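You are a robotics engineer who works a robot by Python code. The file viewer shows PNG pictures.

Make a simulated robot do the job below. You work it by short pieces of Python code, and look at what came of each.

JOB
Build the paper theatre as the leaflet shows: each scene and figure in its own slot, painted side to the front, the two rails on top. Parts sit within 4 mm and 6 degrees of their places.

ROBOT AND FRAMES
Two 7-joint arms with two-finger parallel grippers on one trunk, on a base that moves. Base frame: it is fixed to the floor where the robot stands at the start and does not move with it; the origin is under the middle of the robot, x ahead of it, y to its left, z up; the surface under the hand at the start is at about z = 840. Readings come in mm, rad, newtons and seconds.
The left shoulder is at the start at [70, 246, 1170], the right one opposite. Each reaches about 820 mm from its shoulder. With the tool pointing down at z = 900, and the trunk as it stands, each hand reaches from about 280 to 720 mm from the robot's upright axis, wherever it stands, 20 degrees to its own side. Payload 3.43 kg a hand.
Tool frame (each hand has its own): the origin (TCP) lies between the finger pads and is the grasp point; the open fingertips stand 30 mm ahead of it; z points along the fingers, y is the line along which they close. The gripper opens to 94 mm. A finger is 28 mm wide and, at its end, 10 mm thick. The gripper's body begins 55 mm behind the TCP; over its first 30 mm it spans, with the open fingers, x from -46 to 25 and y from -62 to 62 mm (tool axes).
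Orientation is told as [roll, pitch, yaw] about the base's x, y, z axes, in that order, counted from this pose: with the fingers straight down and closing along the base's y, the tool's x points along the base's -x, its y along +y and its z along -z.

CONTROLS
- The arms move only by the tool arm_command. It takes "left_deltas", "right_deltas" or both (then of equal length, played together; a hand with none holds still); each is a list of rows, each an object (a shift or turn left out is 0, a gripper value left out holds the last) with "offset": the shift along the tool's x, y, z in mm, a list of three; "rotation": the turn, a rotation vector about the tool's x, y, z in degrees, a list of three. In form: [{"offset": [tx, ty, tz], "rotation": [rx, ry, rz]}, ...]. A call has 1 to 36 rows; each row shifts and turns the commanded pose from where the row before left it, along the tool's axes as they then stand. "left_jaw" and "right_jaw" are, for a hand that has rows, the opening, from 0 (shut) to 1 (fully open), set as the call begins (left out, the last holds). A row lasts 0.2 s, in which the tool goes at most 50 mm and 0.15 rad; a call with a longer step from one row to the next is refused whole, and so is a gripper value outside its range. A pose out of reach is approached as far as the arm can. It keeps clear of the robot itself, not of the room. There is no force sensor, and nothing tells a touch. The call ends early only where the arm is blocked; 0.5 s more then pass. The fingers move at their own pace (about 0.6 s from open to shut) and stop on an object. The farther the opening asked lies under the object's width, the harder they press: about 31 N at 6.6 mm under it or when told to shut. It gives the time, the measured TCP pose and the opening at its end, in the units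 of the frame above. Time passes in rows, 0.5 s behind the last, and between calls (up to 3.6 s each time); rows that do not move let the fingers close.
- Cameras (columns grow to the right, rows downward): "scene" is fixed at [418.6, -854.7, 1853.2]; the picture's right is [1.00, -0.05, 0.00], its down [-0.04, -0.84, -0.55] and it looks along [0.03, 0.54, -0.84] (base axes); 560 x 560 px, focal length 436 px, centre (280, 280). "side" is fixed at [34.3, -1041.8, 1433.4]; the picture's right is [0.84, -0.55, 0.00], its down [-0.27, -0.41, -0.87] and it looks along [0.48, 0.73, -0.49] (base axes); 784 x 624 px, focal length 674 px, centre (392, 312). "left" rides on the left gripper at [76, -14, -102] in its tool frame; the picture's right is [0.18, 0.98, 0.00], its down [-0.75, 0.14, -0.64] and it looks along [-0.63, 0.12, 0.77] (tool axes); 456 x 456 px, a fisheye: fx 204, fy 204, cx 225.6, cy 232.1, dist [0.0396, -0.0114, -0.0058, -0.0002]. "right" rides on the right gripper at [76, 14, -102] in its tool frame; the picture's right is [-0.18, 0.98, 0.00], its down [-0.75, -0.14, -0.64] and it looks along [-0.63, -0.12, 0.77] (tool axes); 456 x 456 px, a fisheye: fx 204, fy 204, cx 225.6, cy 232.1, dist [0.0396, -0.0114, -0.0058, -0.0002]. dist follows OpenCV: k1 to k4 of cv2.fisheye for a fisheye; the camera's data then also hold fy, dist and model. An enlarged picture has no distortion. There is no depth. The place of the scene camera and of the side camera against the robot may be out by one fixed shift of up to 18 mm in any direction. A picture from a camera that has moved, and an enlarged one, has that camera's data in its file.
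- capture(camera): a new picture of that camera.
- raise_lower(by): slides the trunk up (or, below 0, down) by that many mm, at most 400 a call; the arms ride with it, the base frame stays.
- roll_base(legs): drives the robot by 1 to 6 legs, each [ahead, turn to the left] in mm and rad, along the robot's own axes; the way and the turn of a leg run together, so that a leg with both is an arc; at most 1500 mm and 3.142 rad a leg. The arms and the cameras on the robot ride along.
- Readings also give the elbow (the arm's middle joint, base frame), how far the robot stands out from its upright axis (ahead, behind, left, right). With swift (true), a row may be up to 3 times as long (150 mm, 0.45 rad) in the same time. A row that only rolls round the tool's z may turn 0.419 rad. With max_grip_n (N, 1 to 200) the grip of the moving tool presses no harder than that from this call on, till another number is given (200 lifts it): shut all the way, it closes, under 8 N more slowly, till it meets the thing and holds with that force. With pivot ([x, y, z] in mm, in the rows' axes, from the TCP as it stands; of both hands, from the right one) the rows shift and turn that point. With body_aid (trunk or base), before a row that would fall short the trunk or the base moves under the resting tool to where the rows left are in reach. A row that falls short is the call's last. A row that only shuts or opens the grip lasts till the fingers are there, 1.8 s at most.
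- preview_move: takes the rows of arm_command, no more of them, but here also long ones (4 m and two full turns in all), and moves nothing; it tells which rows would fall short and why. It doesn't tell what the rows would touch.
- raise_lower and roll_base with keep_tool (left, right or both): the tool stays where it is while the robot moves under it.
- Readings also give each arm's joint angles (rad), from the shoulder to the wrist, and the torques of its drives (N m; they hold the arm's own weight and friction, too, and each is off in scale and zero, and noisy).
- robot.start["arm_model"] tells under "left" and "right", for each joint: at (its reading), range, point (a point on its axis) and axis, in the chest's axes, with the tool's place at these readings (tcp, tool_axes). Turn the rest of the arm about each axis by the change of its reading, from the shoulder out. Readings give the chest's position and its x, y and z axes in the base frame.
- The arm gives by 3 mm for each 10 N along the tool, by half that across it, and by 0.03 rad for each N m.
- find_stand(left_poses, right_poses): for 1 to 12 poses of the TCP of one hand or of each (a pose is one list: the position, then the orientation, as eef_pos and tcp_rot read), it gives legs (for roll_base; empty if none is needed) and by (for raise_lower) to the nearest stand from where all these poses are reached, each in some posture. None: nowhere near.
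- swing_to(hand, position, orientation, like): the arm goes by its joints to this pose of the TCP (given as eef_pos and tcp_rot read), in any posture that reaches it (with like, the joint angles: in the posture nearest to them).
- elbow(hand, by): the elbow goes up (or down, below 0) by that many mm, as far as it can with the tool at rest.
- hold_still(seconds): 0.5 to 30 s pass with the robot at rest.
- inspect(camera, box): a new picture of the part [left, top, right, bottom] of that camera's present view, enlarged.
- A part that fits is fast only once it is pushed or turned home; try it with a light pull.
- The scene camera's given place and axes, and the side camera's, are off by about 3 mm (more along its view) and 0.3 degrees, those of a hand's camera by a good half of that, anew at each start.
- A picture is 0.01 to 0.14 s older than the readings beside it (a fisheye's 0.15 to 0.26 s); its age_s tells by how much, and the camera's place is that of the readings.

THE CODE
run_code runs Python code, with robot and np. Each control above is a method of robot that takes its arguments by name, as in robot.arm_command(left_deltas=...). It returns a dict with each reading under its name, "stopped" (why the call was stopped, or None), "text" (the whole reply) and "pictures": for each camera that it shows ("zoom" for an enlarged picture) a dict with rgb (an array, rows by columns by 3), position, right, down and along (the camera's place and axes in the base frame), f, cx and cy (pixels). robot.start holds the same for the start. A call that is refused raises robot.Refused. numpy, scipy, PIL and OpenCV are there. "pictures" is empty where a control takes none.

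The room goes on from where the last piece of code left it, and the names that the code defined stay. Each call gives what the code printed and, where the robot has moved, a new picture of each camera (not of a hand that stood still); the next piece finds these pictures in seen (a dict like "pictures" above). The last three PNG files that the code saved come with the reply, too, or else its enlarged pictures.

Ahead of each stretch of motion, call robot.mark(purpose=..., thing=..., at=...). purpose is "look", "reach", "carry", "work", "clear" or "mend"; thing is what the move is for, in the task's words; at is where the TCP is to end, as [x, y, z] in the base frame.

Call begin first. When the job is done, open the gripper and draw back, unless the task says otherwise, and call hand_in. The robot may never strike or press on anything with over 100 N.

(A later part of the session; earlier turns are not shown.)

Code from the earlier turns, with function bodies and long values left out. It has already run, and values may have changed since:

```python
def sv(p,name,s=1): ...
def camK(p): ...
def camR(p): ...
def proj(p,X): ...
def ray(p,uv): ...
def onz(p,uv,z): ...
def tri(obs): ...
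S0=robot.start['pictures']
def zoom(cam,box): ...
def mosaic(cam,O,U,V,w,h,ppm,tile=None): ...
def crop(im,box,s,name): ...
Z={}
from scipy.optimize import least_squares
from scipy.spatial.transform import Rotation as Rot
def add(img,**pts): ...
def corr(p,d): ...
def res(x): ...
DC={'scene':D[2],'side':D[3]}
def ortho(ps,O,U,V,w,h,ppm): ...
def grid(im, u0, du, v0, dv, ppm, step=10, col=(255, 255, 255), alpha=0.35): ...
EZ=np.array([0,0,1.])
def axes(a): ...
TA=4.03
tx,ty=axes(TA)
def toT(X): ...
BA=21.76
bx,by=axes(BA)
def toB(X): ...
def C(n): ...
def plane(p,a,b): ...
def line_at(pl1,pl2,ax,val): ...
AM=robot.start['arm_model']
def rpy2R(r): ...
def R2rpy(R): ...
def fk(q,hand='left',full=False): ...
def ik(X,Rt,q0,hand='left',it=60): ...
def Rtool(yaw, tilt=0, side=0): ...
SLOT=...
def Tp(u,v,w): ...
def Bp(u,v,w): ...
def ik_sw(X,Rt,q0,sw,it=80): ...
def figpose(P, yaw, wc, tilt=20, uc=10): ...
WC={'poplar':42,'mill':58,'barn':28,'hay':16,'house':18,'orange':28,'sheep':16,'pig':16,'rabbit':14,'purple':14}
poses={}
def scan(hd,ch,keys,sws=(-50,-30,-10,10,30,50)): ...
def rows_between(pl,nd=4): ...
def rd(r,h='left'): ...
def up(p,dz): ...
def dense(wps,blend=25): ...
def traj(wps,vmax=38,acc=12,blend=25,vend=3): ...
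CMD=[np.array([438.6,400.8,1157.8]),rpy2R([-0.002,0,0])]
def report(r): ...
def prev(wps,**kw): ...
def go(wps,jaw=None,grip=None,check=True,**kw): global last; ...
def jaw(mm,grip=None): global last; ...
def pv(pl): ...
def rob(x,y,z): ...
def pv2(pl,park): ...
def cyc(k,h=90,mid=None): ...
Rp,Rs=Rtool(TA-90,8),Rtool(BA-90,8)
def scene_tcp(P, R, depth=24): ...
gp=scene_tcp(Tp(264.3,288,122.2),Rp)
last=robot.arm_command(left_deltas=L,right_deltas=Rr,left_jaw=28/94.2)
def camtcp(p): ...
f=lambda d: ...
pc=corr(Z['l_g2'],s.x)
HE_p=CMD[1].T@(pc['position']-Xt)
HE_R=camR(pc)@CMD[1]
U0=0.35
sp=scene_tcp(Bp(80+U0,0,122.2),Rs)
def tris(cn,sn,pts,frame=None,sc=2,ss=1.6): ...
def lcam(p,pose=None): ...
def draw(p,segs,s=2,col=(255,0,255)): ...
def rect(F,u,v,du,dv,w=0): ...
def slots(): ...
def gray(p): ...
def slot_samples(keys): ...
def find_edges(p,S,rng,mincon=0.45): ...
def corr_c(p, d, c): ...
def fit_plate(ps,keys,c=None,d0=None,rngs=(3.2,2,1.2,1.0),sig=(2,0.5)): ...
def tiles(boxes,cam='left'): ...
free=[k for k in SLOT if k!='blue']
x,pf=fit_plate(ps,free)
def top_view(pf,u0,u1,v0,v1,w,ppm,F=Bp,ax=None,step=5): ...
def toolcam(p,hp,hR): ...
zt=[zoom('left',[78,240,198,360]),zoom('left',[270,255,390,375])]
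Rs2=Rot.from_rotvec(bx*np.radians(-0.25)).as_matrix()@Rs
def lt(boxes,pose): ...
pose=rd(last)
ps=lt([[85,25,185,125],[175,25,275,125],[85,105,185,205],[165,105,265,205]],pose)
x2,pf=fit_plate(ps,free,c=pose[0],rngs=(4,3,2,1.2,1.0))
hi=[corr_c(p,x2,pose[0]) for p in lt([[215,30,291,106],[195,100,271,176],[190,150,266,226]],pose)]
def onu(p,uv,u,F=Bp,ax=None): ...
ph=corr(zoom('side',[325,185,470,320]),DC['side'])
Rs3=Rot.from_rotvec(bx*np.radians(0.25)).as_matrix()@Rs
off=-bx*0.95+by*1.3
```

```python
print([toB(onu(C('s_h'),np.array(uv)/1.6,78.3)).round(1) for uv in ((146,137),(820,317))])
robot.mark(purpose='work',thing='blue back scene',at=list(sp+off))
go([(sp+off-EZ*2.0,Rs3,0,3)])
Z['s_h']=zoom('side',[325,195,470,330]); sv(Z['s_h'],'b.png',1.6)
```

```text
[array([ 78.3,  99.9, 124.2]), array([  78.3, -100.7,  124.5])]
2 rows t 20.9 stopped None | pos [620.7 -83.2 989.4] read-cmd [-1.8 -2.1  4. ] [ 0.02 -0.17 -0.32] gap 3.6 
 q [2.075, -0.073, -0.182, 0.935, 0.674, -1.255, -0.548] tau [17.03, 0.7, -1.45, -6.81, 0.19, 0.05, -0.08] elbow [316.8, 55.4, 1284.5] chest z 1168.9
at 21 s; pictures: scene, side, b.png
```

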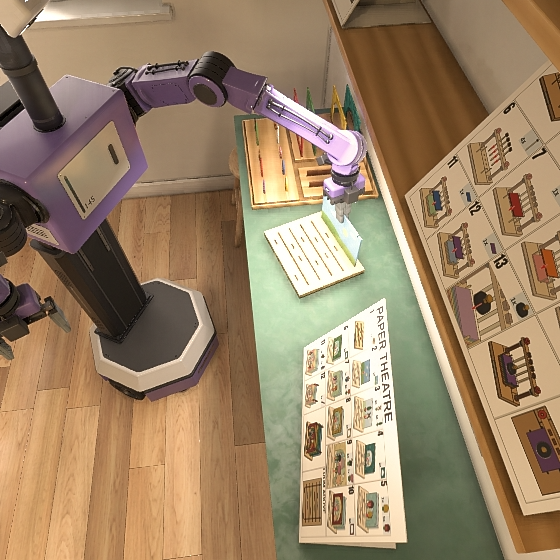

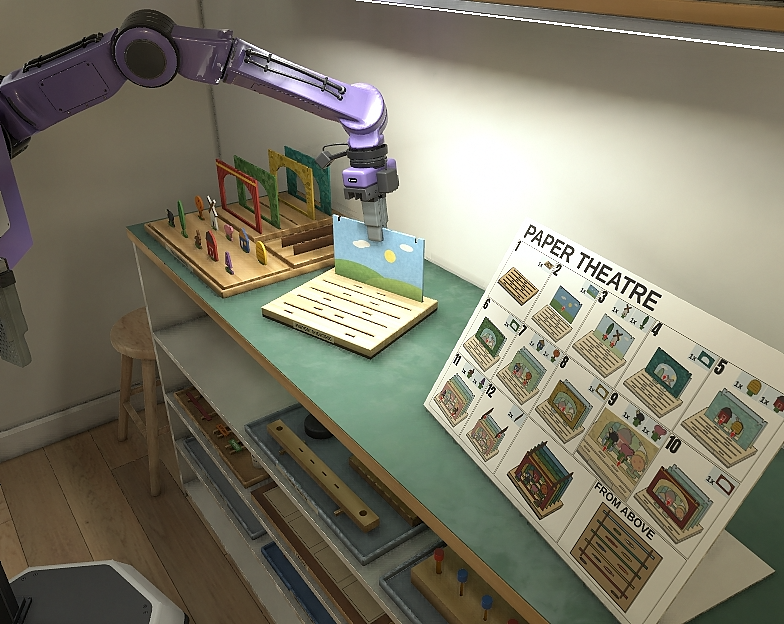

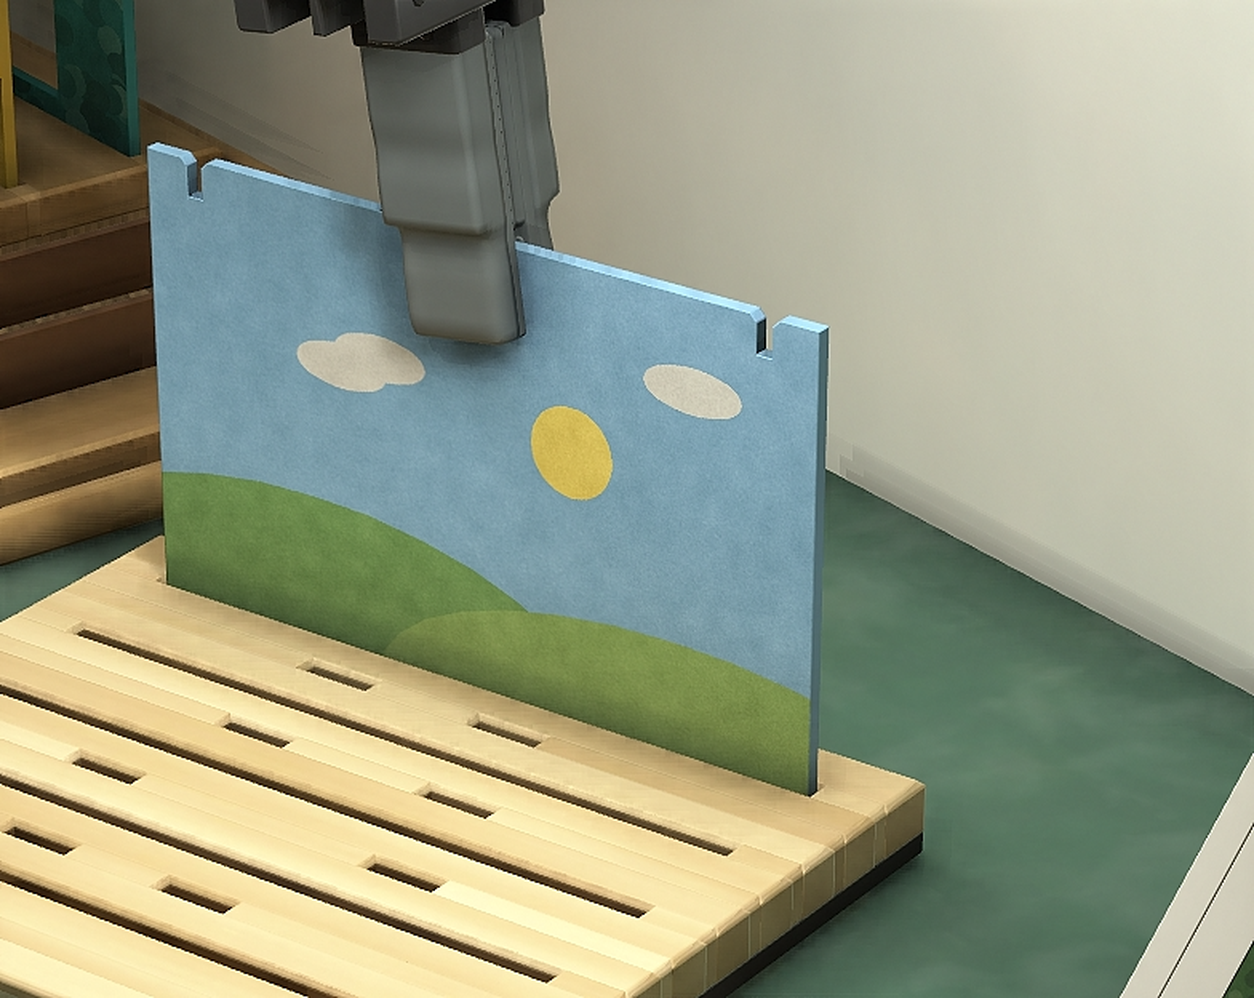

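```python
print([toB(onu(C('s_h'),np.array(uv)/1.6,78.3)).round(1) for uv in ((147,147),(821,330))])
NP_=np.array([76,-14,-102.]); NR=np.array([[0.1842,0.9829,0],[-0.7541,0.1413,-0.6414],[-0.6304,0.1181,0.7672]]); NR=Rot.from_matrix(NR).as_matrix()
def f(x):
    hp=NP_+x[:3]; hR=NR@Rot.from_rotvec(x[3:6]).as_matrix().T; xs,zs,a,b,xr,zr,c,xt,zt_,g=x[6:]
    O=[(zt[0],(459/2,185/2),(xs,-a,zs)),(zt[0],(778/2,222/2),(xs,-b,zs)),(zt[1],(163/2,192/2),(xs,b,zs)),(zt[1],(373/2,217/2),(xs,a,zs)),
       (zt[0],(198/2,345/2),(xr,-c,zr)),(zt[1],(538/2,361/2),(xr,c,zr)),(Z['l_g4'],(421/2.6,223/2.6),(xt,-g,zt_)),(Z['l_g4'],(756/2.6,286/2.6),(xt,g,zt_)),(Z['l_g4'],(686/2.6,535/2.6),(-xt,g,zt_))]
    r=[(proj(toolcam(p,hp,hR),P)[0]-uv)/(0.7 if i<8 else 4) for i,(p,uv,P) in enumerate(O)]
    return np.concatenate(r+[x[:3]/1.5,x[3:6]/np.radians(0.25),(x[6:]-[25.5,-64.9,39.25,21.3,24,-75.5,46.7,14,30,14.4])/[1,.5,.3,.3,.7,.7,.4,.4,.4,.5]])
s=least_squares(f,np.r_[np.zeros(6),25.5,-64.9,39.25,21.3,24,-75.5,46.7,14,30,14.4],x_scale='jac'); print(s.x[:3].round(2),np.degrees(s.x[3:6]).round(2),s.x[6:].round(1),s.fun[:18].round(1))
print('old HE rot vs nominal',np.degrees(Rot.from_matrix(HE_R.T@NR).as_rotvec()).round(2))
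HE_old=(HE_p.copy(),HE_R.copy()); HE_new=(NP_+s.x[:3],NR@Rot.from_rotvec(s.x[3:6]).as_matrix().T)
# hand pose at the hover by the new mount
hov=(sp+EZ*20,Rs); pcam=corr_c(lcam(Z['l_h'],hov),x,hov[0]); Rh=camR(pcam).T@HE_new[1]; Xh=pcam['position']-Rh@HE_new[0]
print('hover: hand off cmd',toB(Xh)-toB(hov[0]),np.degrees(Rot.from_matrix(Rh@Rs.T).as_rotvec())@np.array([bx,by,EZ]).T)
Rh=camR(pc).T@HE_new[1]; Xh=pc['position']-Rh@HE_new[0]; print('tray: hand off cmd',toT(Xh)-toT(gp+EZ*42),np.degrees(Rot.from_matrix(Rh@Rp.T).as_rotvec())@np.array([tx,ty,EZ]).T)
a,b=poses['p_poplar'],poses['s_poplar']
s0=[(CMD[0]+EZ*45,CMD[1])]
print(pv(s0+cyc('poplar',h=80)+cyc('mill',h=80)))
```

```text
[array([ 78.3,  99.7, 121.6]), array([  78.3, -101.1,  121.3])]
[-0.25 -0.99  0.53] [0.   0.07 0.04] [ 25.1 -65.   39.1  21.5  24.5 -75.1  46.8  13.9  29.9  15. ] [-0.2  0.4  0.4 -0.6  0.1  0.7 -0.1 -0.5  0.  -0.2 -0.1  0.5 -0.1  1.2
 -0.  -1.4 -0.3 -0.1]
old HE rot vs nominal [ 0.23 -0.37 -0.14]
hover: hand off cmd [ 1.45135975 -1.9450284  -0.15150961] [0.11894027 0.16856469 0.02996992]
tray: hand off cmd [-1.36995304  0.38187335  0.99821226] [-0.44721172  0.24933717  0.14002279]
every row is in reach
at 21 s; pictures: scene, side
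```

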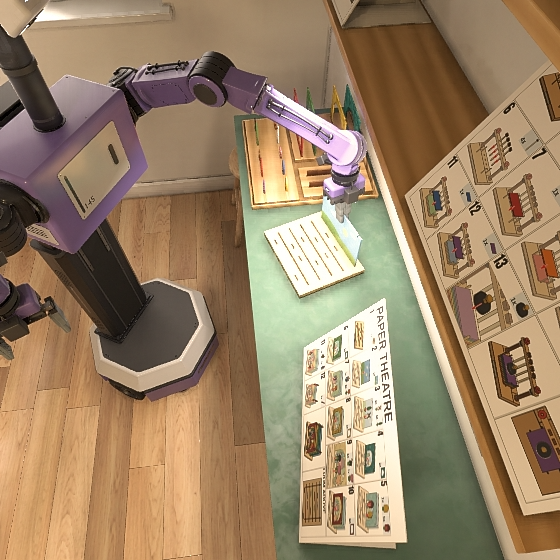

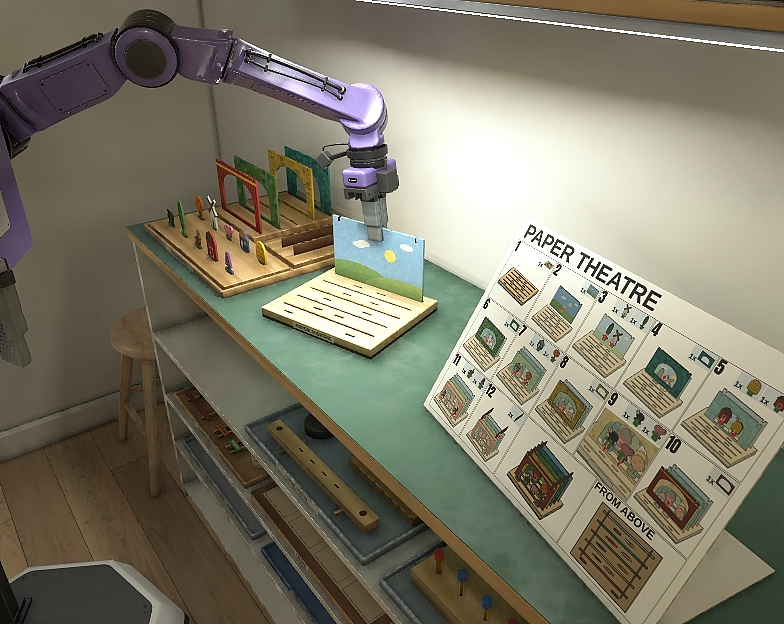

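```python
HE_p,HE_R=HE_new
def go2(wps,jaw=None,grip=None,wait=0,**kw):
    """like go, with still rows ahead for the fingers"""
    global last
    pl=traj([tuple(CMD)]+list(wps),**kw); rows=[{'offset':[0.,0.,0.]}]*wait+rows_between(pl)
    assert len(rows)<=36,len(rows)
    t=robot.preview_move(left_deltas=rows)['text']
    if not t.startswith('every row'): print('NOT MOVED:',t); raise RuntimeError('preview')
    a={}
    if jaw is not None: a['left_jaw']=jaw/94.2
    if grip is not None: a['max_grip_n']=grip
    r=robot.arm_command(left_deltas=rows,**a); CMD[0],CMD[1]=pl[-1][0].copy(),pl[-1][1].copy(); last=r
    print(len(rows),'rows',end=' '); report(r)
    if r['stopped']: print(r['text']); raise RuntimeError('stopped')
    return r
UC=11
WC.update(poplar=42)
G,RG=figpose(Tp(35,275.3,0),TA,WC['poplar'],uc=UC)
robot.mark(purpose='clear',thing='blue back scene',at=list(CMD[0]+EZ*45))
go2([(CMD[0]+EZ*46,CMD[1],12,22),(Tp(80,90,170),Rtool(-25,12),60),(G-RG[:,2]*75,RG,30),(G-RG[:,2]*22,RG,0,20)],jaw=42,wait=2)
def front_view(p,F,ax,u,v0,w0,w1,half,ppm,step=5,gain=1.0):
    im=ortho(p,F(u,v0+half,w1),-ax[1],-EZ,2*half,w1-w0,ppm)
    if gain!=1: im=np.clip(im*gain,0,255).astype(np.uint8)
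    return grid(im,half,-1,w1,-1,ppm,step,alpha=0.25)
def lzoom(P,half_px=45,pose=None):
    q=proj(lcam(seen['left'] if 'left' in seen else S0['left'],pose),P)[0]
    return lcam(zoom('left',[max(q[0]-half_px,0),max(q[1]-half_px,0),q[0]+half_px,q[1]+half_px]),pose)
def fzoom(cam,P):
    q=proj(corr(S0[cam],DC[cam]),P)[0]; H,W=S0[cam]['rgb'].shape[:2]
    return corr(zoom(cam,[q[0]-W/12,q[1]-H/12,q[0]+W/12,q[1]+H/12]),DC[cam])
pz=lzoom(Tp(33,275,25),55); Z['pre_poplar']=pz
sv(np.hstack([front_view(p,Tp,(tx,ty),33,275,-10,85,35,8,gain=1.4) for p in (pz,fzoom('side',Tp(33,275,35)),fzoom('scene',Tp(33,275,35)))]),'a.png')
```

```text
24 rows t 26.6 stopped None | pos [380.2 352.8 943.7] read-cmd [-1.4 -0.  -0.4] [-0.22 -0.01 -0.1 ] gap 41.3 
 q [2.857, 0.291, -1.023, 2.396, 1.501, -0.307, -1.799] tau [4.81, -7.83, -0.38, -4.18, 0.31, -0.15, -0.06] elbow [212.1, 244.1, 1424.2] chest z 1169.6
at 27 s; pictures: scene, left, side, a.png
```

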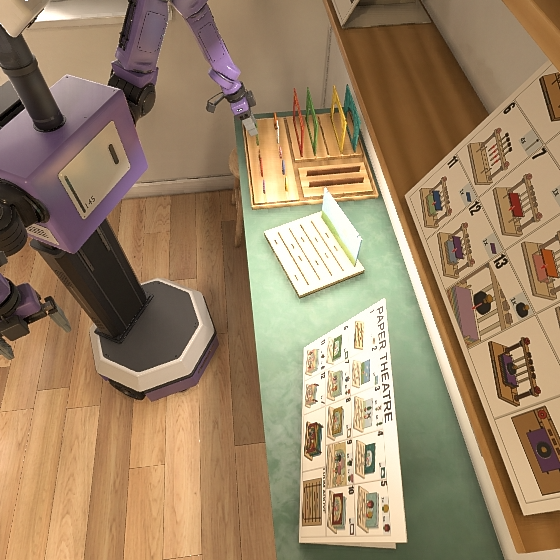

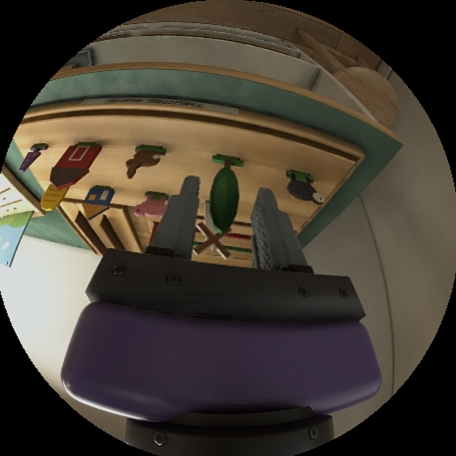

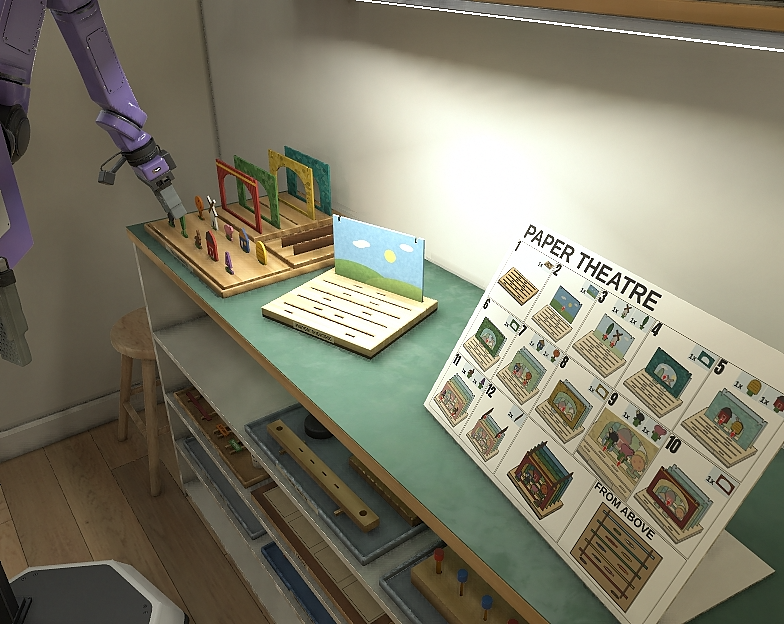

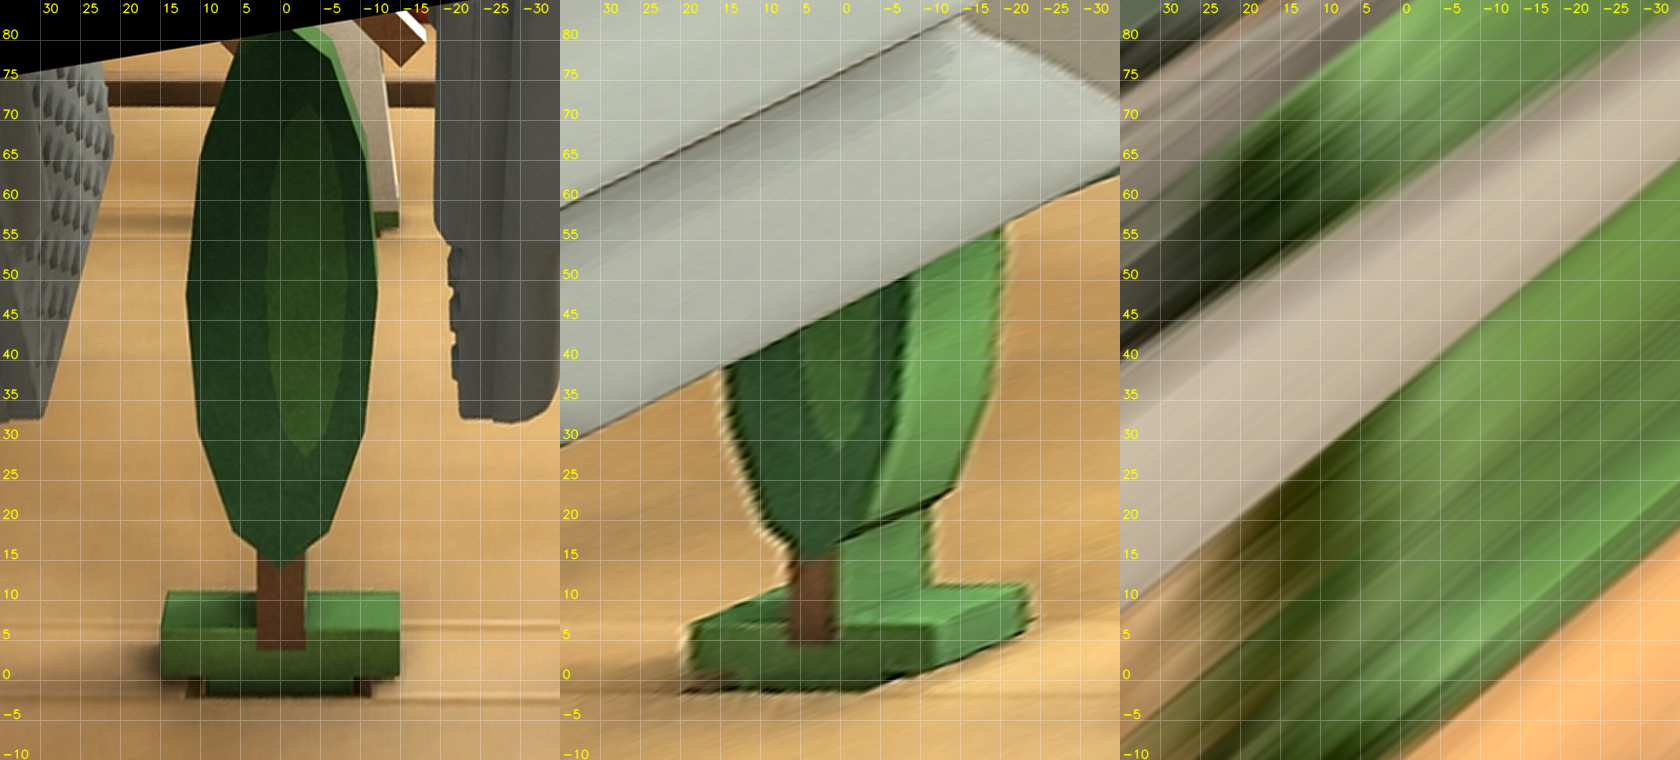

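```python
G,RG=figpose(Tp(35,274.9,0),TA,WC['poplar'],uc=UC)
robot.mark(purpose='reach',thing='poplar figure',at=list(G))
go2([(G,RG,0,14)])
jaw(0,grip=14)
pz=lzoom(Tp(33,275,20),55); Z['grip_poplar']=pz
sv(np.hstack([front_view(p,Tp,(tx,ty),33,275,-10,70,35,10,gain=1.4) for p in (pz,)]),'a.png')
sv(fzoom('scene',Tp(33,275,45)),'b.png',1.6)
```

```text
3 rows t 27.7 stopped None | pos [389.2 352.6 921.9] read-cmd [ 0.1 -0.4 -1.5] [-0.16 -0.01 -0.14] gap 41.3 
 q [2.78, 0.353, -0.983, 2.356, 1.719, -0.318, -1.988] tau [5.35, -8.57, -0.54, -4.49, 0.29, -0.19, -0.12] elbow [234.9, 251.6, 1413.1] chest z 1169.9
t 29.3 stopped None | pos [388.5 353.2 924.7] read-cmd [-0.6  0.2  1.3] [-0.1  -0.06 -0.12] gap 24.1 
 q [2.782, 0.349, -0.984, 2.358, 1.719, -0.319, -1.988] tau [6.03, -7.11, -1.06, -3.96, 0.18, -0.11, -0.09] elbow [233.8, 250.3, 1409.8] chest z 1169.9
at 29 s; pictures: scene, left, side, a.png, b.png
```

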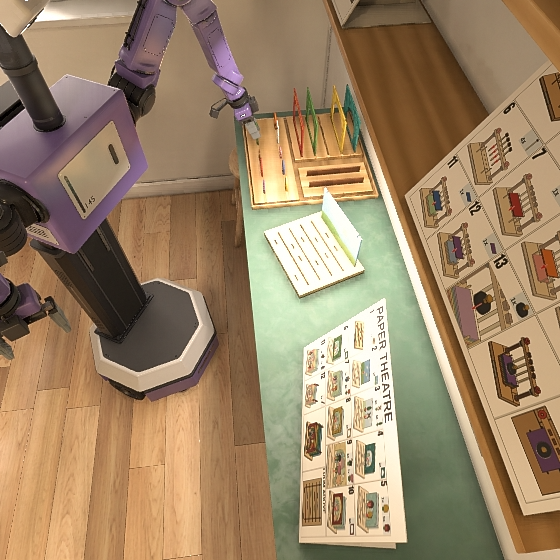

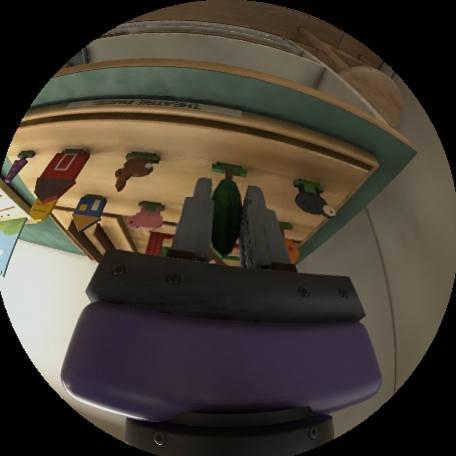

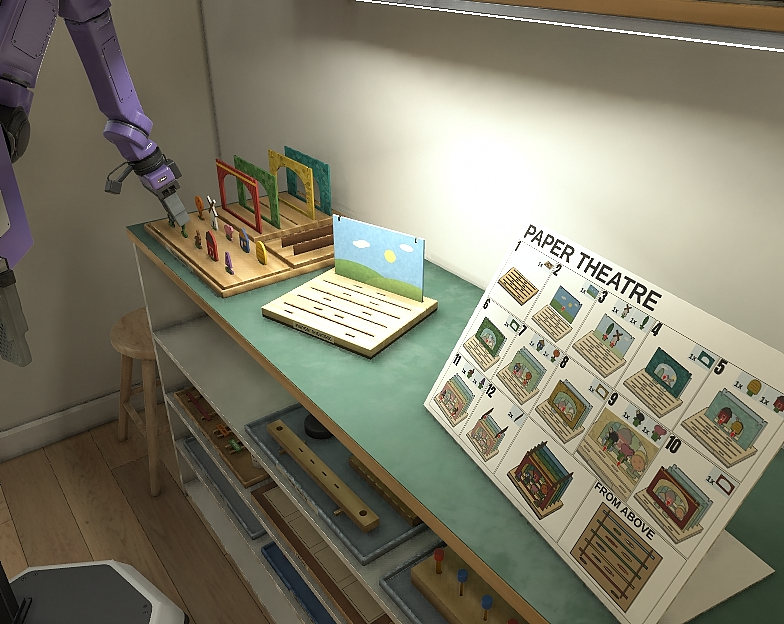

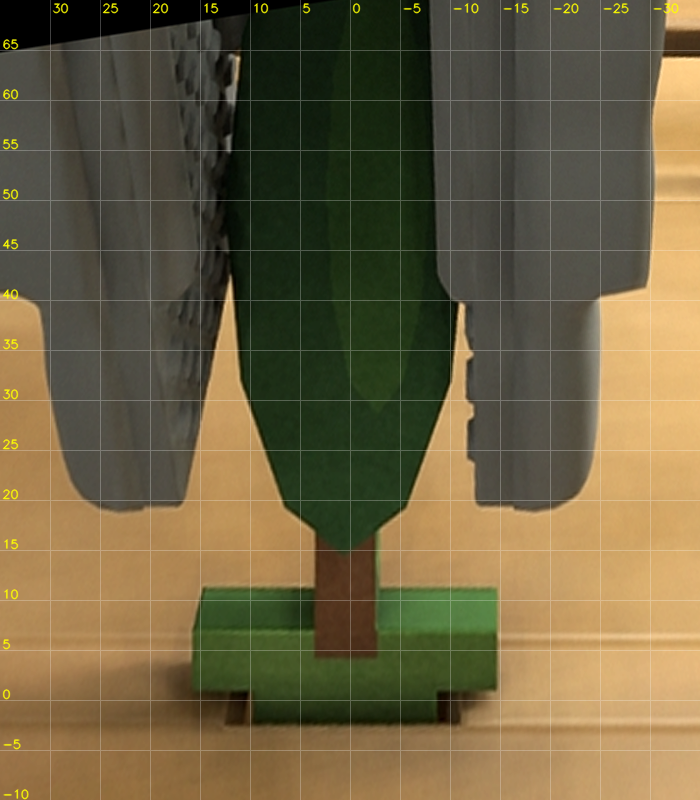

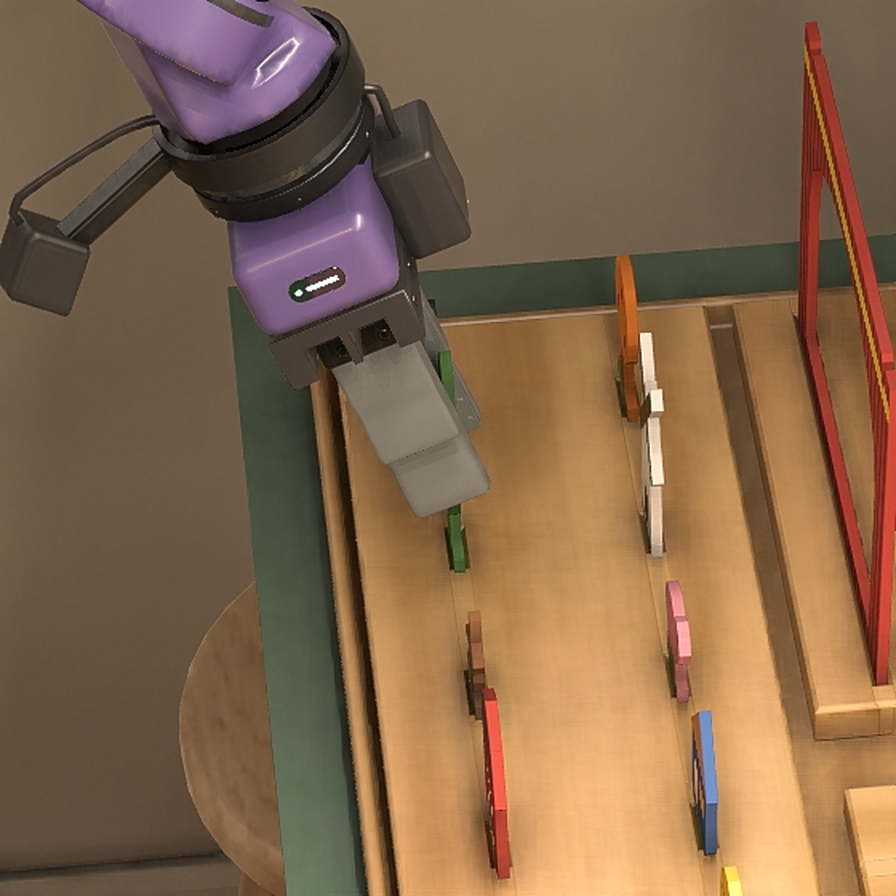

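```python
HOFF=np.array([1.45,-1.95,-0.15])
def place_pose(k,dv=0,du=0,dw=0,tilt=20):
    u,v=SLOT[k]; X,R=figpose(Bp(u+U0-du,v-dv,-dw),BA,WC[k],tilt=tilt,uc=UC)
    return X-bx*HOFF[0]-by*HOFF[1]-EZ*HOFF[2],R
Pp,RP=place_pose('poplar',dv=0.7)
robot.mark(purpose='carry',thing='poplar figure',at=list(Pp))
go2([(G+EZ*17,RG,0,10),(G+EZ*92,RG,35),(Pp+EZ*85-bx*45+by*60,RP,50),(Pp+EZ*40-bx*2,RP,15),(Pp+EZ*18,RP,0,14)])
```

```text
NOT MOVED: left hand would fall short: row 10, 14 (row 10: the arm would meet the robot's body; short by 12.0 mm and 0.017 rad; another posture of the arm reaches the last pose; with body_aid the robot looks for a place from which the rows are in reach)
Traceback (most recent call last):
  File "code41", line 8, in <module>
    go2([(G+EZ*17,RG,0,10),(G+EZ*92,RG,35),(Pp+EZ*85-bx*45+by*60,RP,50),(Pp+EZ*40-bx*2,RP,15),(Pp+EZ*18,RP,0,14)])
    ~~~^^^^^^^^^^^^^^^^^^^^^^^^^^^^^^^^^^^^^^^^^^^^^^^^^^^^^^^^^^^^^^^^^^^^^^^^^^^^^^^^^^^^^^^^^^^^^^^^^^^^^^^^^^^
  File "code39", line 9, in go2
    if not t.startswith('every row'): print('NOT MOVED:',t); raise RuntimeError('preview')
                                                             ^^^^^^^^^^^^^^^^^^^^^^^^^^^^^
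RuntimeError: preview
at 29 s; pictures: scene, side
```

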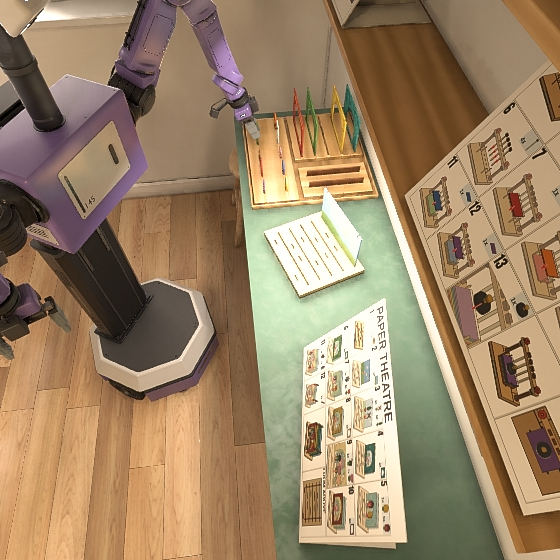

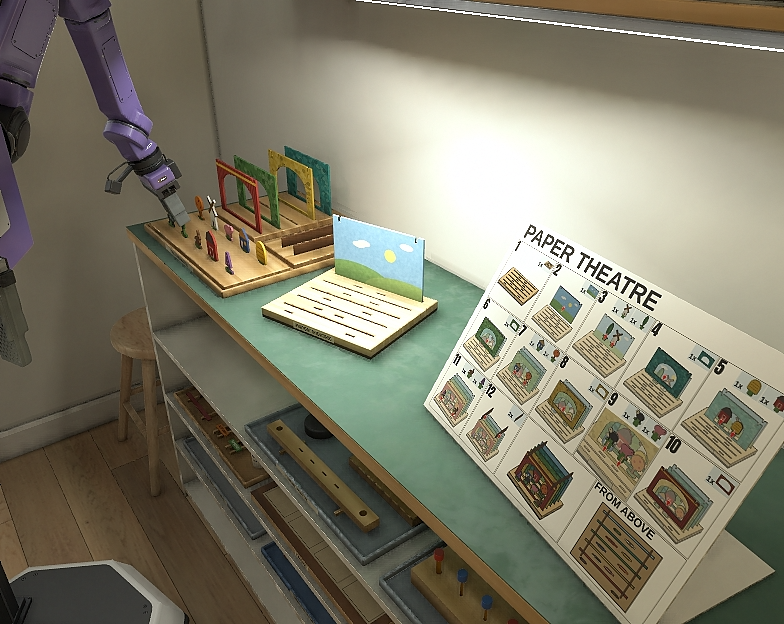

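```python
def pvw(wps,**kw):
    pl=traj([tuple(CMD)]+list(wps),**kw); return len(pl)-1,robot.preview_move(left_deltas=rows_between(pl))['text'][:150]
for um,vm,tl in [(90,200,15),(90,200,5),(110,170,10),(120,150,0)]:
    w=[(G+EZ*17,RG,0,10),(G+EZ*92+tx*8,RG,35),(Tp(um,vm,165),Rtool(8,tl),60),(Pp+EZ*85-bx*30+by*40,RP,50),(Pp+EZ*40-bx*2,RP,15),(Pp+EZ*18,RP,0,14)]
    print(um,vm,tl,pvw(w))
```

```text
90 200 15 (22, "left hand would fall short: row 11 (row 11: the arm would meet the robot's body; short by 24.0 mm and 0.017 rad; another posture of the arm reaches th")
90 200 5 (22, "left hand would fall short: row 13 (row 13: the arm would meet the robot's body; short by 37.0 mm and 0.035 rad; another posture of the arm reaches th")
110 170 10 (22, "left hand would fall short: row 13 (row 13: the arm would meet the robot's body; short by 25.0 mm and 0.017 rad; another posture of the arm reaches th")
120 150 0 (22, "left hand would fall short: row 16 (row 16: the arm would meet the robot's body; short by 9.0 mm and 0.017 rad; another posture of the arm reaches the")
at 29 s; pictures: scene, side
```

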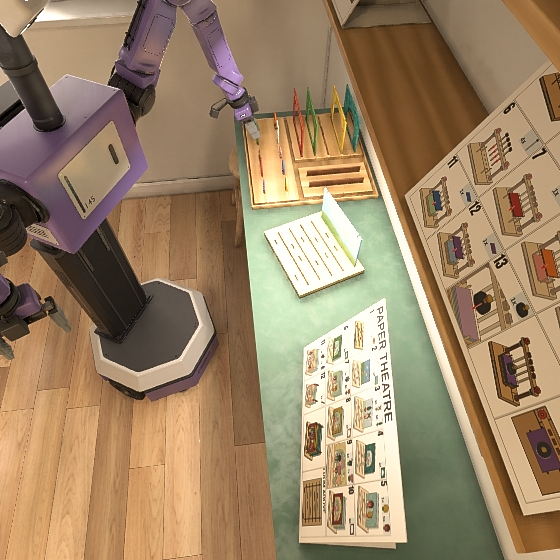

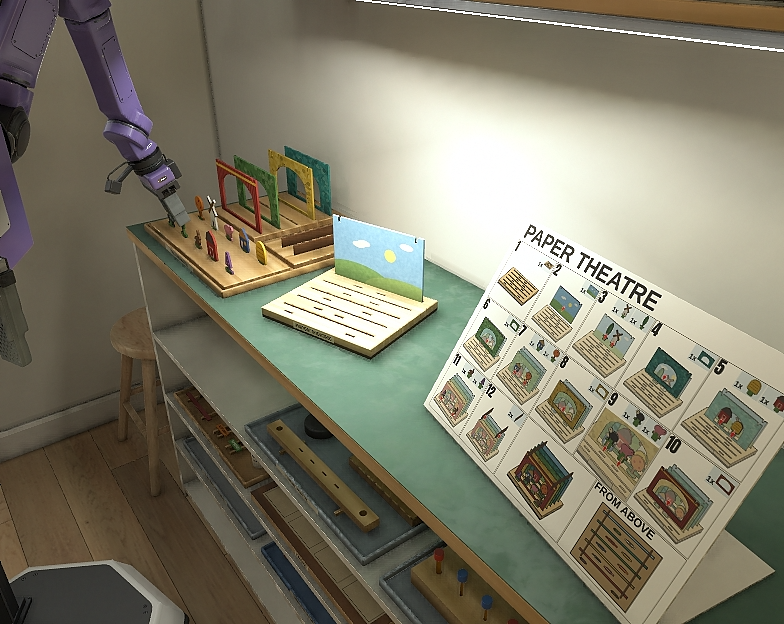

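```python
print(pv([(G+EZ*80,RG),(Pp+EZ*80,RP),(Pp+EZ*18,RP)]))
for h,um,vm,tl,vmax in [(80,None,0,0,38),(80,None,0,0,22),(80,120,150,0,22),(80,130,150,0,38),(80,130,120,-10,38),(80,150,100,0,38),(80,60,150,0,38),(80,60,150,30,38),(80,100,150,35,38)]:
    w=[(G+EZ*17,RG,0,10),(G+EZ*h,RG,35)]+([(Tp(um,vm,h+65),Rtool(8,tl),60)] if um else [])+[(Pp+EZ*65-bx*30+by*20,RP,50),(Pp+EZ*36-bx*2,RP,15),(Pp+EZ*18,RP,0,14)]
    print(h,um,vm,tl,vmax,pvw(w,vmax=vmax))
```

```text
left hand would fall short: row 2 (row 2: the arm would meet the robot's body; short by 285.0 mm and 0.192 rad; another posture of the arm reaches the last pose; with body_aid the robot looks for a place from which the rows are in reach)
80 None 0 0 38 (21, "left hand would fall short: row 11 (row 11: the arm would meet the robot's body; short by 38.0 mm and 0.035 rad; another posture of the arm reaches th")
80 None 0 0 22 (29, "left hand would fall short: row 14 (row 14: the arm would meet the robot's body; short by 11.0 mm and 0.0 rad; another posture of the arm reaches the ")
80 120 150 0 22 (30, "left hand would fall short: row 21 (row 21: the arm would meet the robot's body; short by 20.0 mm and 0.035 rad; another posture of the arm reaches th")
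80 130 150 0 38 (22, "left hand would fall short: row 14 (row 14: the arm would meet the robot's body; short by 12.0 mm and 0.017 rad; another posture of the arm reaches th")
80 130 120 -10 38 (22, "left hand would fall short: row 14 (row 14: the arm would meet the robot's body; short by 9.0 mm and 0.017 rad; another posture of the arm reaches the")
80 150 100 0 38 (22, "left hand would fall short: row 15 (row 15: the arm would meet the robot's body; short by 23.0 mm and 0.035 rad; another posture of the arm reaches th")
80 60 150 0 38 (21, "left hand would fall short: row 17 (row 17: the arm would meet the robot's body; short by 20.0 mm and 0.035 rad; another posture of the arm reaches th")
80 60 150 30 38 (21, 'every row is in reach')
80 100 150 35 38 (22, 'every row is in reach')
at 29 s; pictures: scene, side
```

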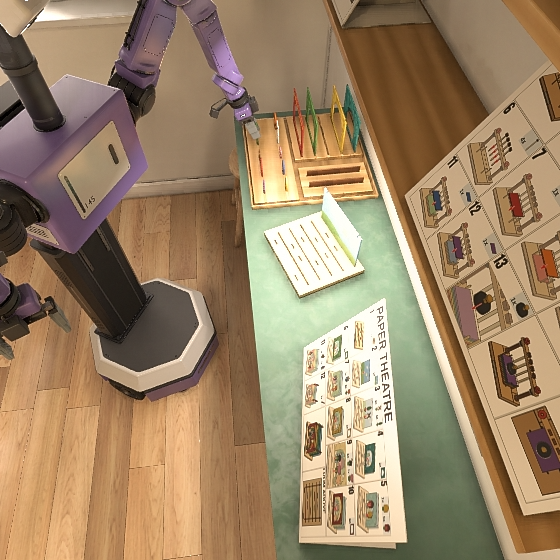

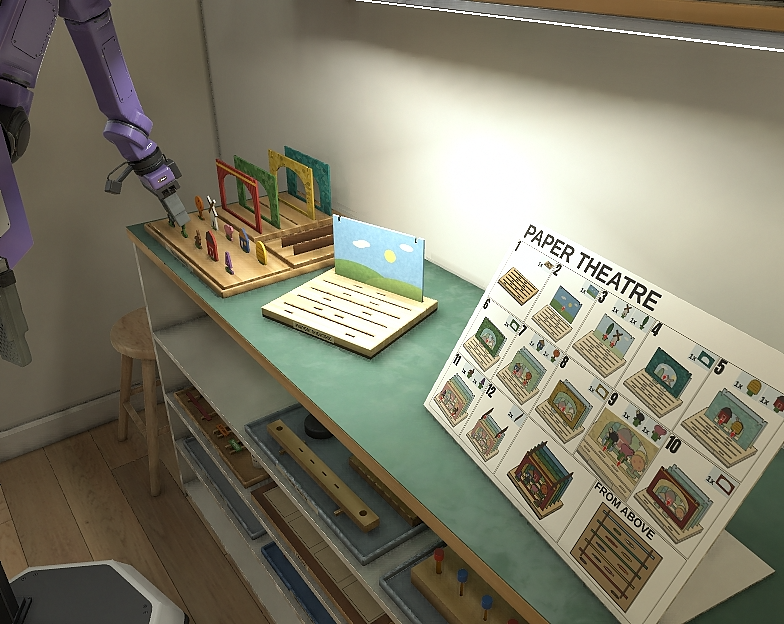

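```python
def chest(r=None):
    r=r or last; return np.array(r['chest position'],float),np.array(r['chest axes'],float).T
def sim(wps,q0=None,show=2,**kw):
    pl=traj([tuple(CMD)]+list(wps),**kw); c,Rc=chest(); q=np.array(last['left_joint angles'] if q0 is None else q0,float); rg=np.array(AM['left']['range']); Q=[]
    for (Xa,Ra),(Xb,Rb) in zip(pl[:-1],pl[1:]):
        for s in (0.25,0.5,0.75,1):
            X=Rc.T@(Xa+(Xb-Xa)*s-c); Rt=Rc.T@Ra@Rot.from_rotvec(Rot.from_matrix(Ra.T@Rb).as_rotvec()*s).as_matrix()
            for _ in range(4):
                x,R,P,A=fk(q,'left',True); e=np.r_[X-x,Rot.from_matrix(Rt@R.T).as_rotvec()*200]
                J=np.vstack([np.cross(A,x-P).T,A.T*200]); q=np.clip(q+J.T@np.linalg.solve(J@J.T+4*np.eye(6),e),rg[:,0],rg[:,1])
        Q.append((q.copy(),P[3].copy()))
    for i,(q,e) in enumerate(Q):
        if i%show==0 or i==len(Q)-1: print(i+1,q.round(2),'elbow(chest)',e.round())
for h,um,vm,tl in [(80,60,150,0),(80,60,150,30),(80,100,150,35)]:
    w=[(G+EZ*17,RG,0,10),(G+EZ*h,RG,35)]+([(Tp(um,vm,h+65),Rtool(8,tl),60)] if um else [])+[(Pp+EZ*65-bx*30+by*20,RP,50),(Pp+EZ*36-bx*2,RP,15),(Pp+EZ*18,RP,0,14)]
    print(h,um,vm,tl); sim(w)
```

```text
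80 60 150 0
1 [ 2.79  0.32 -0.99  2.36  1.64 -0.33 -1.89] elbow(chest) [177. 360. 246.]
3 [ 2.78  0.19 -1.02  2.38  1.47 -0.43 -1.63] elbow(chest) [184. 325. 256.]
5 [ 2.76  0.01 -1.04  2.4   1.35 -0.58 -1.35] elbow(chest) [190. 274. 264.]
7 [ 2.6  -0.17 -0.94  2.31  1.22 -0.8  -0.84] elbow(chest) [233. 220. 240.]
9 [ 2.49 -0.3  -0.81  2.14  1.16 -1.05 -0.36] elbow(chest) [257. 181. 213.]
11 [ 2.5  -0.4  -0.66  2.09  1.19 -0.98 -0.13] elbow(chest) [253. 150. 205.]
13 [ 2.54 -0.4  -0.45  1.98  1.   -0.83  0.2 ] elbow(chest) [246. 145. 209.]
15 [ 2.5  -0.4  -0.31  1.8   0.75 -0.76  0.59] elbow(chest) [254. 141. 199.]
17 [ 2.39 -0.4  -0.23  1.58  0.48 -0.76  0.99] elbow(chest) [274. 139. 178.]
19 [ 2.26 -0.39 -0.25  1.41  0.43 -0.79  1.06] elbow(chest) [298. 144. 149.]
21 [ 2.19 -0.38 -0.27  1.37  0.43 -0.77  1.07] elbow(chest) [309. 147. 134.]
80 60 150 30
1 [ 2.79  0.32 -0.99  2.36  1.64 -0.33 -1.89] elbow(chest) [177. 360. 246.]
3 [ 2.78  0.19 -1.02  2.38  1.47 -0.43 -1.63] elbow(chest) [183. 326. 256.]
5 [ 2.76  0.01 -1.04  2.39  1.35 -0.58 -1.35] elbow(chest) [190. 275. 264.]
7 [ 2.83 -0.07 -0.86  2.47  1.5  -0.43 -1.39] elbow(chest) [177. 249. 271.]
9 [ 2.84 -0.14 -0.58  2.48  1.86 -0.25 -1.55] elbow(chest) [179. 221. 269.]
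11 [ 2.72 -0.37 -0.42  2.34  1.39 -0.32 -0.65] elbow(chest) [207. 153. 240.]
13 [ 2.64 -0.4  -0.32  2.13  0.94 -0.42  0.08] elbow(chest) [224. 142. 224.]
15 [ 2.55 -0.4  -0.24  1.88  0.58 -0.56  0.67] elbow(chest) [245. 140. 207.]
17 [ 2.4  -0.4  -0.21  1.58  0.44 -0.76  1.02] elbow(chest) [274. 139. 178.]
19 [ 2.26 -0.38 -0.25  1.41  0.43 -0.79  1.07] elbow(chest) [298. 145. 150.]
21 [ 2.19 -0.37 -0.27  1.37  0.42 -0.77  1.07] elbow(chest) [309. 148. 134.]
80 100 150 35
1 [ 2.79  0.32 -0.99  2.36  1.64 -0.33 -1.9 ] elbow(chest) [177. 360. 245.]
3 [ 2.78  0.2  -1.02  2.38  1.48 -0.42 -1.65] elbow(chest) [183. 329. 255.]
5 [ 2.76  0.03 -1.05  2.39  1.35 -0.58 -1.36] elbow(chest) [191. 279. 263.]
7 [ 2.82 -0.01 -0.9   2.42  1.49 -0.43 -1.43] elbow(chest) [178. 265. 270.]
9 [ 2.79 -0.08 -0.66  2.42  2.04 -0.31 -1.77] elbow(chest) [192. 241. 264.]
11 [ 2.78 -0.09 -0.42  2.32  2.08 -0.07 -1.69] elbow(chest) [199. 232. 261.]
13 [ 2.75  0.04 -0.17  2.16  2.09  0.3  -1.76] elbow(chest) [207. 262. 256.]
15 [ 2.63  0.06  0.02  1.95  2.17  0.55 -1.84] elbow(chest) [237. 264. 237.]
17 [ 2.47  0.04  0.15  1.68  2.25  0.79 -1.93] elbow(chest) [274. 253. 208.]
19 [ 2.33  0.01  0.18  1.48  2.27  0.88 -1.98] elbow(chest) [300. 244. 178.]
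21 [ 2.23  0.01  0.17  1.37  2.27  0.87 -1.99] elbow(chest) [317. 245. 153.]
22 [ 2.21  0.01  0.17  1.36  2.27  0.86 -1.98] elbow(chest) [320. 244. 148.]
at 29 s; pictures: none, as the robot has not moved
```

```python
robot.mark(purpose='carry',thing='poplar figure',at=list(Pp))
go2([(G+EZ*17,RG,0,10),(G+EZ*84,RG,35),(Tp(100,150,149),Rtool(8,35),60),(Pp+EZ*65-bx*30+by*20,RP,50),(Pp+EZ*36-bx*2,RP,15),(Pp+EZ*17.5,RP,0,14)])
placed=['blue']
def look_plate(boxes=None,skip=()):
    Ps=np.array([Bp(u+U0,v+s_,0) for k,(u,v) in SLOT.items() if k not in placed for s_ in ((-95,-50,0,50,95) if v==0 else (0,))])
    p0=lcam(seen['left']); q=proj(p0,Ps); q=q[(np.hypot(q[:,0]-226,q[:,1]-232)<200)&(q[:,1]<262)]
    x0,y0=q.min(0)-8; x1,y1=q.max(0)+8; nx=int(np.ceil((x1-x0)/95)); ny=int(np.ceil((y1-y0)/95)); bs=[]
    for i in range(nx):
        for j in range(ny): bs.append([x0+(x1-x0)*i/nx-3,y0+(y1-y0)*j/ny-3,x0+(x1-x0)*(i+1)/nx+3,y0+(y1-y0)*(j+1)/ny+3])
    bs=[[max(b[0],0),max(b[1],0),min(b[2],456),min(b[3],456)] for b in bs]
    return fit_plate(tiles(bs),[k for k in SLOT if k not in placed and k not in skip],d0=np.r_[bx*HOFF[0]+by*HOFF[1]+EZ*HOFF[2],0,0,0,0,-0.6],rngs=(3,2,1.2,1.0))
def hover_views(k,x,w1=35,half=25,ppm=11):
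    u,v=SLOT[k]; u+=U0; P=Bp(u-2,v,10)
    pv_=[corr_c(lzoom(P,40),x,CMD[0]),fzoom('side',P),fzoom('scene',P)]
    sv(np.hstack([front_view(p,Bp,(bx,by),u-2,v,-8,w1,half,ppm) for p in pv_]),'a.png'); return pv_
x,pf=look_plate()
pv_=hover_views('poplar',x)
sv(draw(pv_[0],slots(),2.2),'b.png'); sv(pv_[2],'c.png',1.8)
```

```text
22 rows t 34.3 stopped None | pos [581.9 -65.9 941.7] read-cmd [-1.1 -0.4 -0.6] [-0.03 -0.07 -0.12] gap 24.2 
 q [2.189, 0.087, 0.258, 1.367, 2.1, 0.906, -1.918] tau [17.03, 1.15, 2.43, -7.3, -0.11, -0.04, -0.12] elbow [319.0, 93.1, 1315.7] chest z 1169.8
edges [164, 102, 83, 97, 180, 73] median mm 0.034 | hand off CMD in plate axes [ 1.52 -1.67 -2.17] deg [-0.   -0.26  0.09] bias [-0.07 -0.63]
at 34 s; pictures: scene, left, side, a.png, b.png, c.png
```

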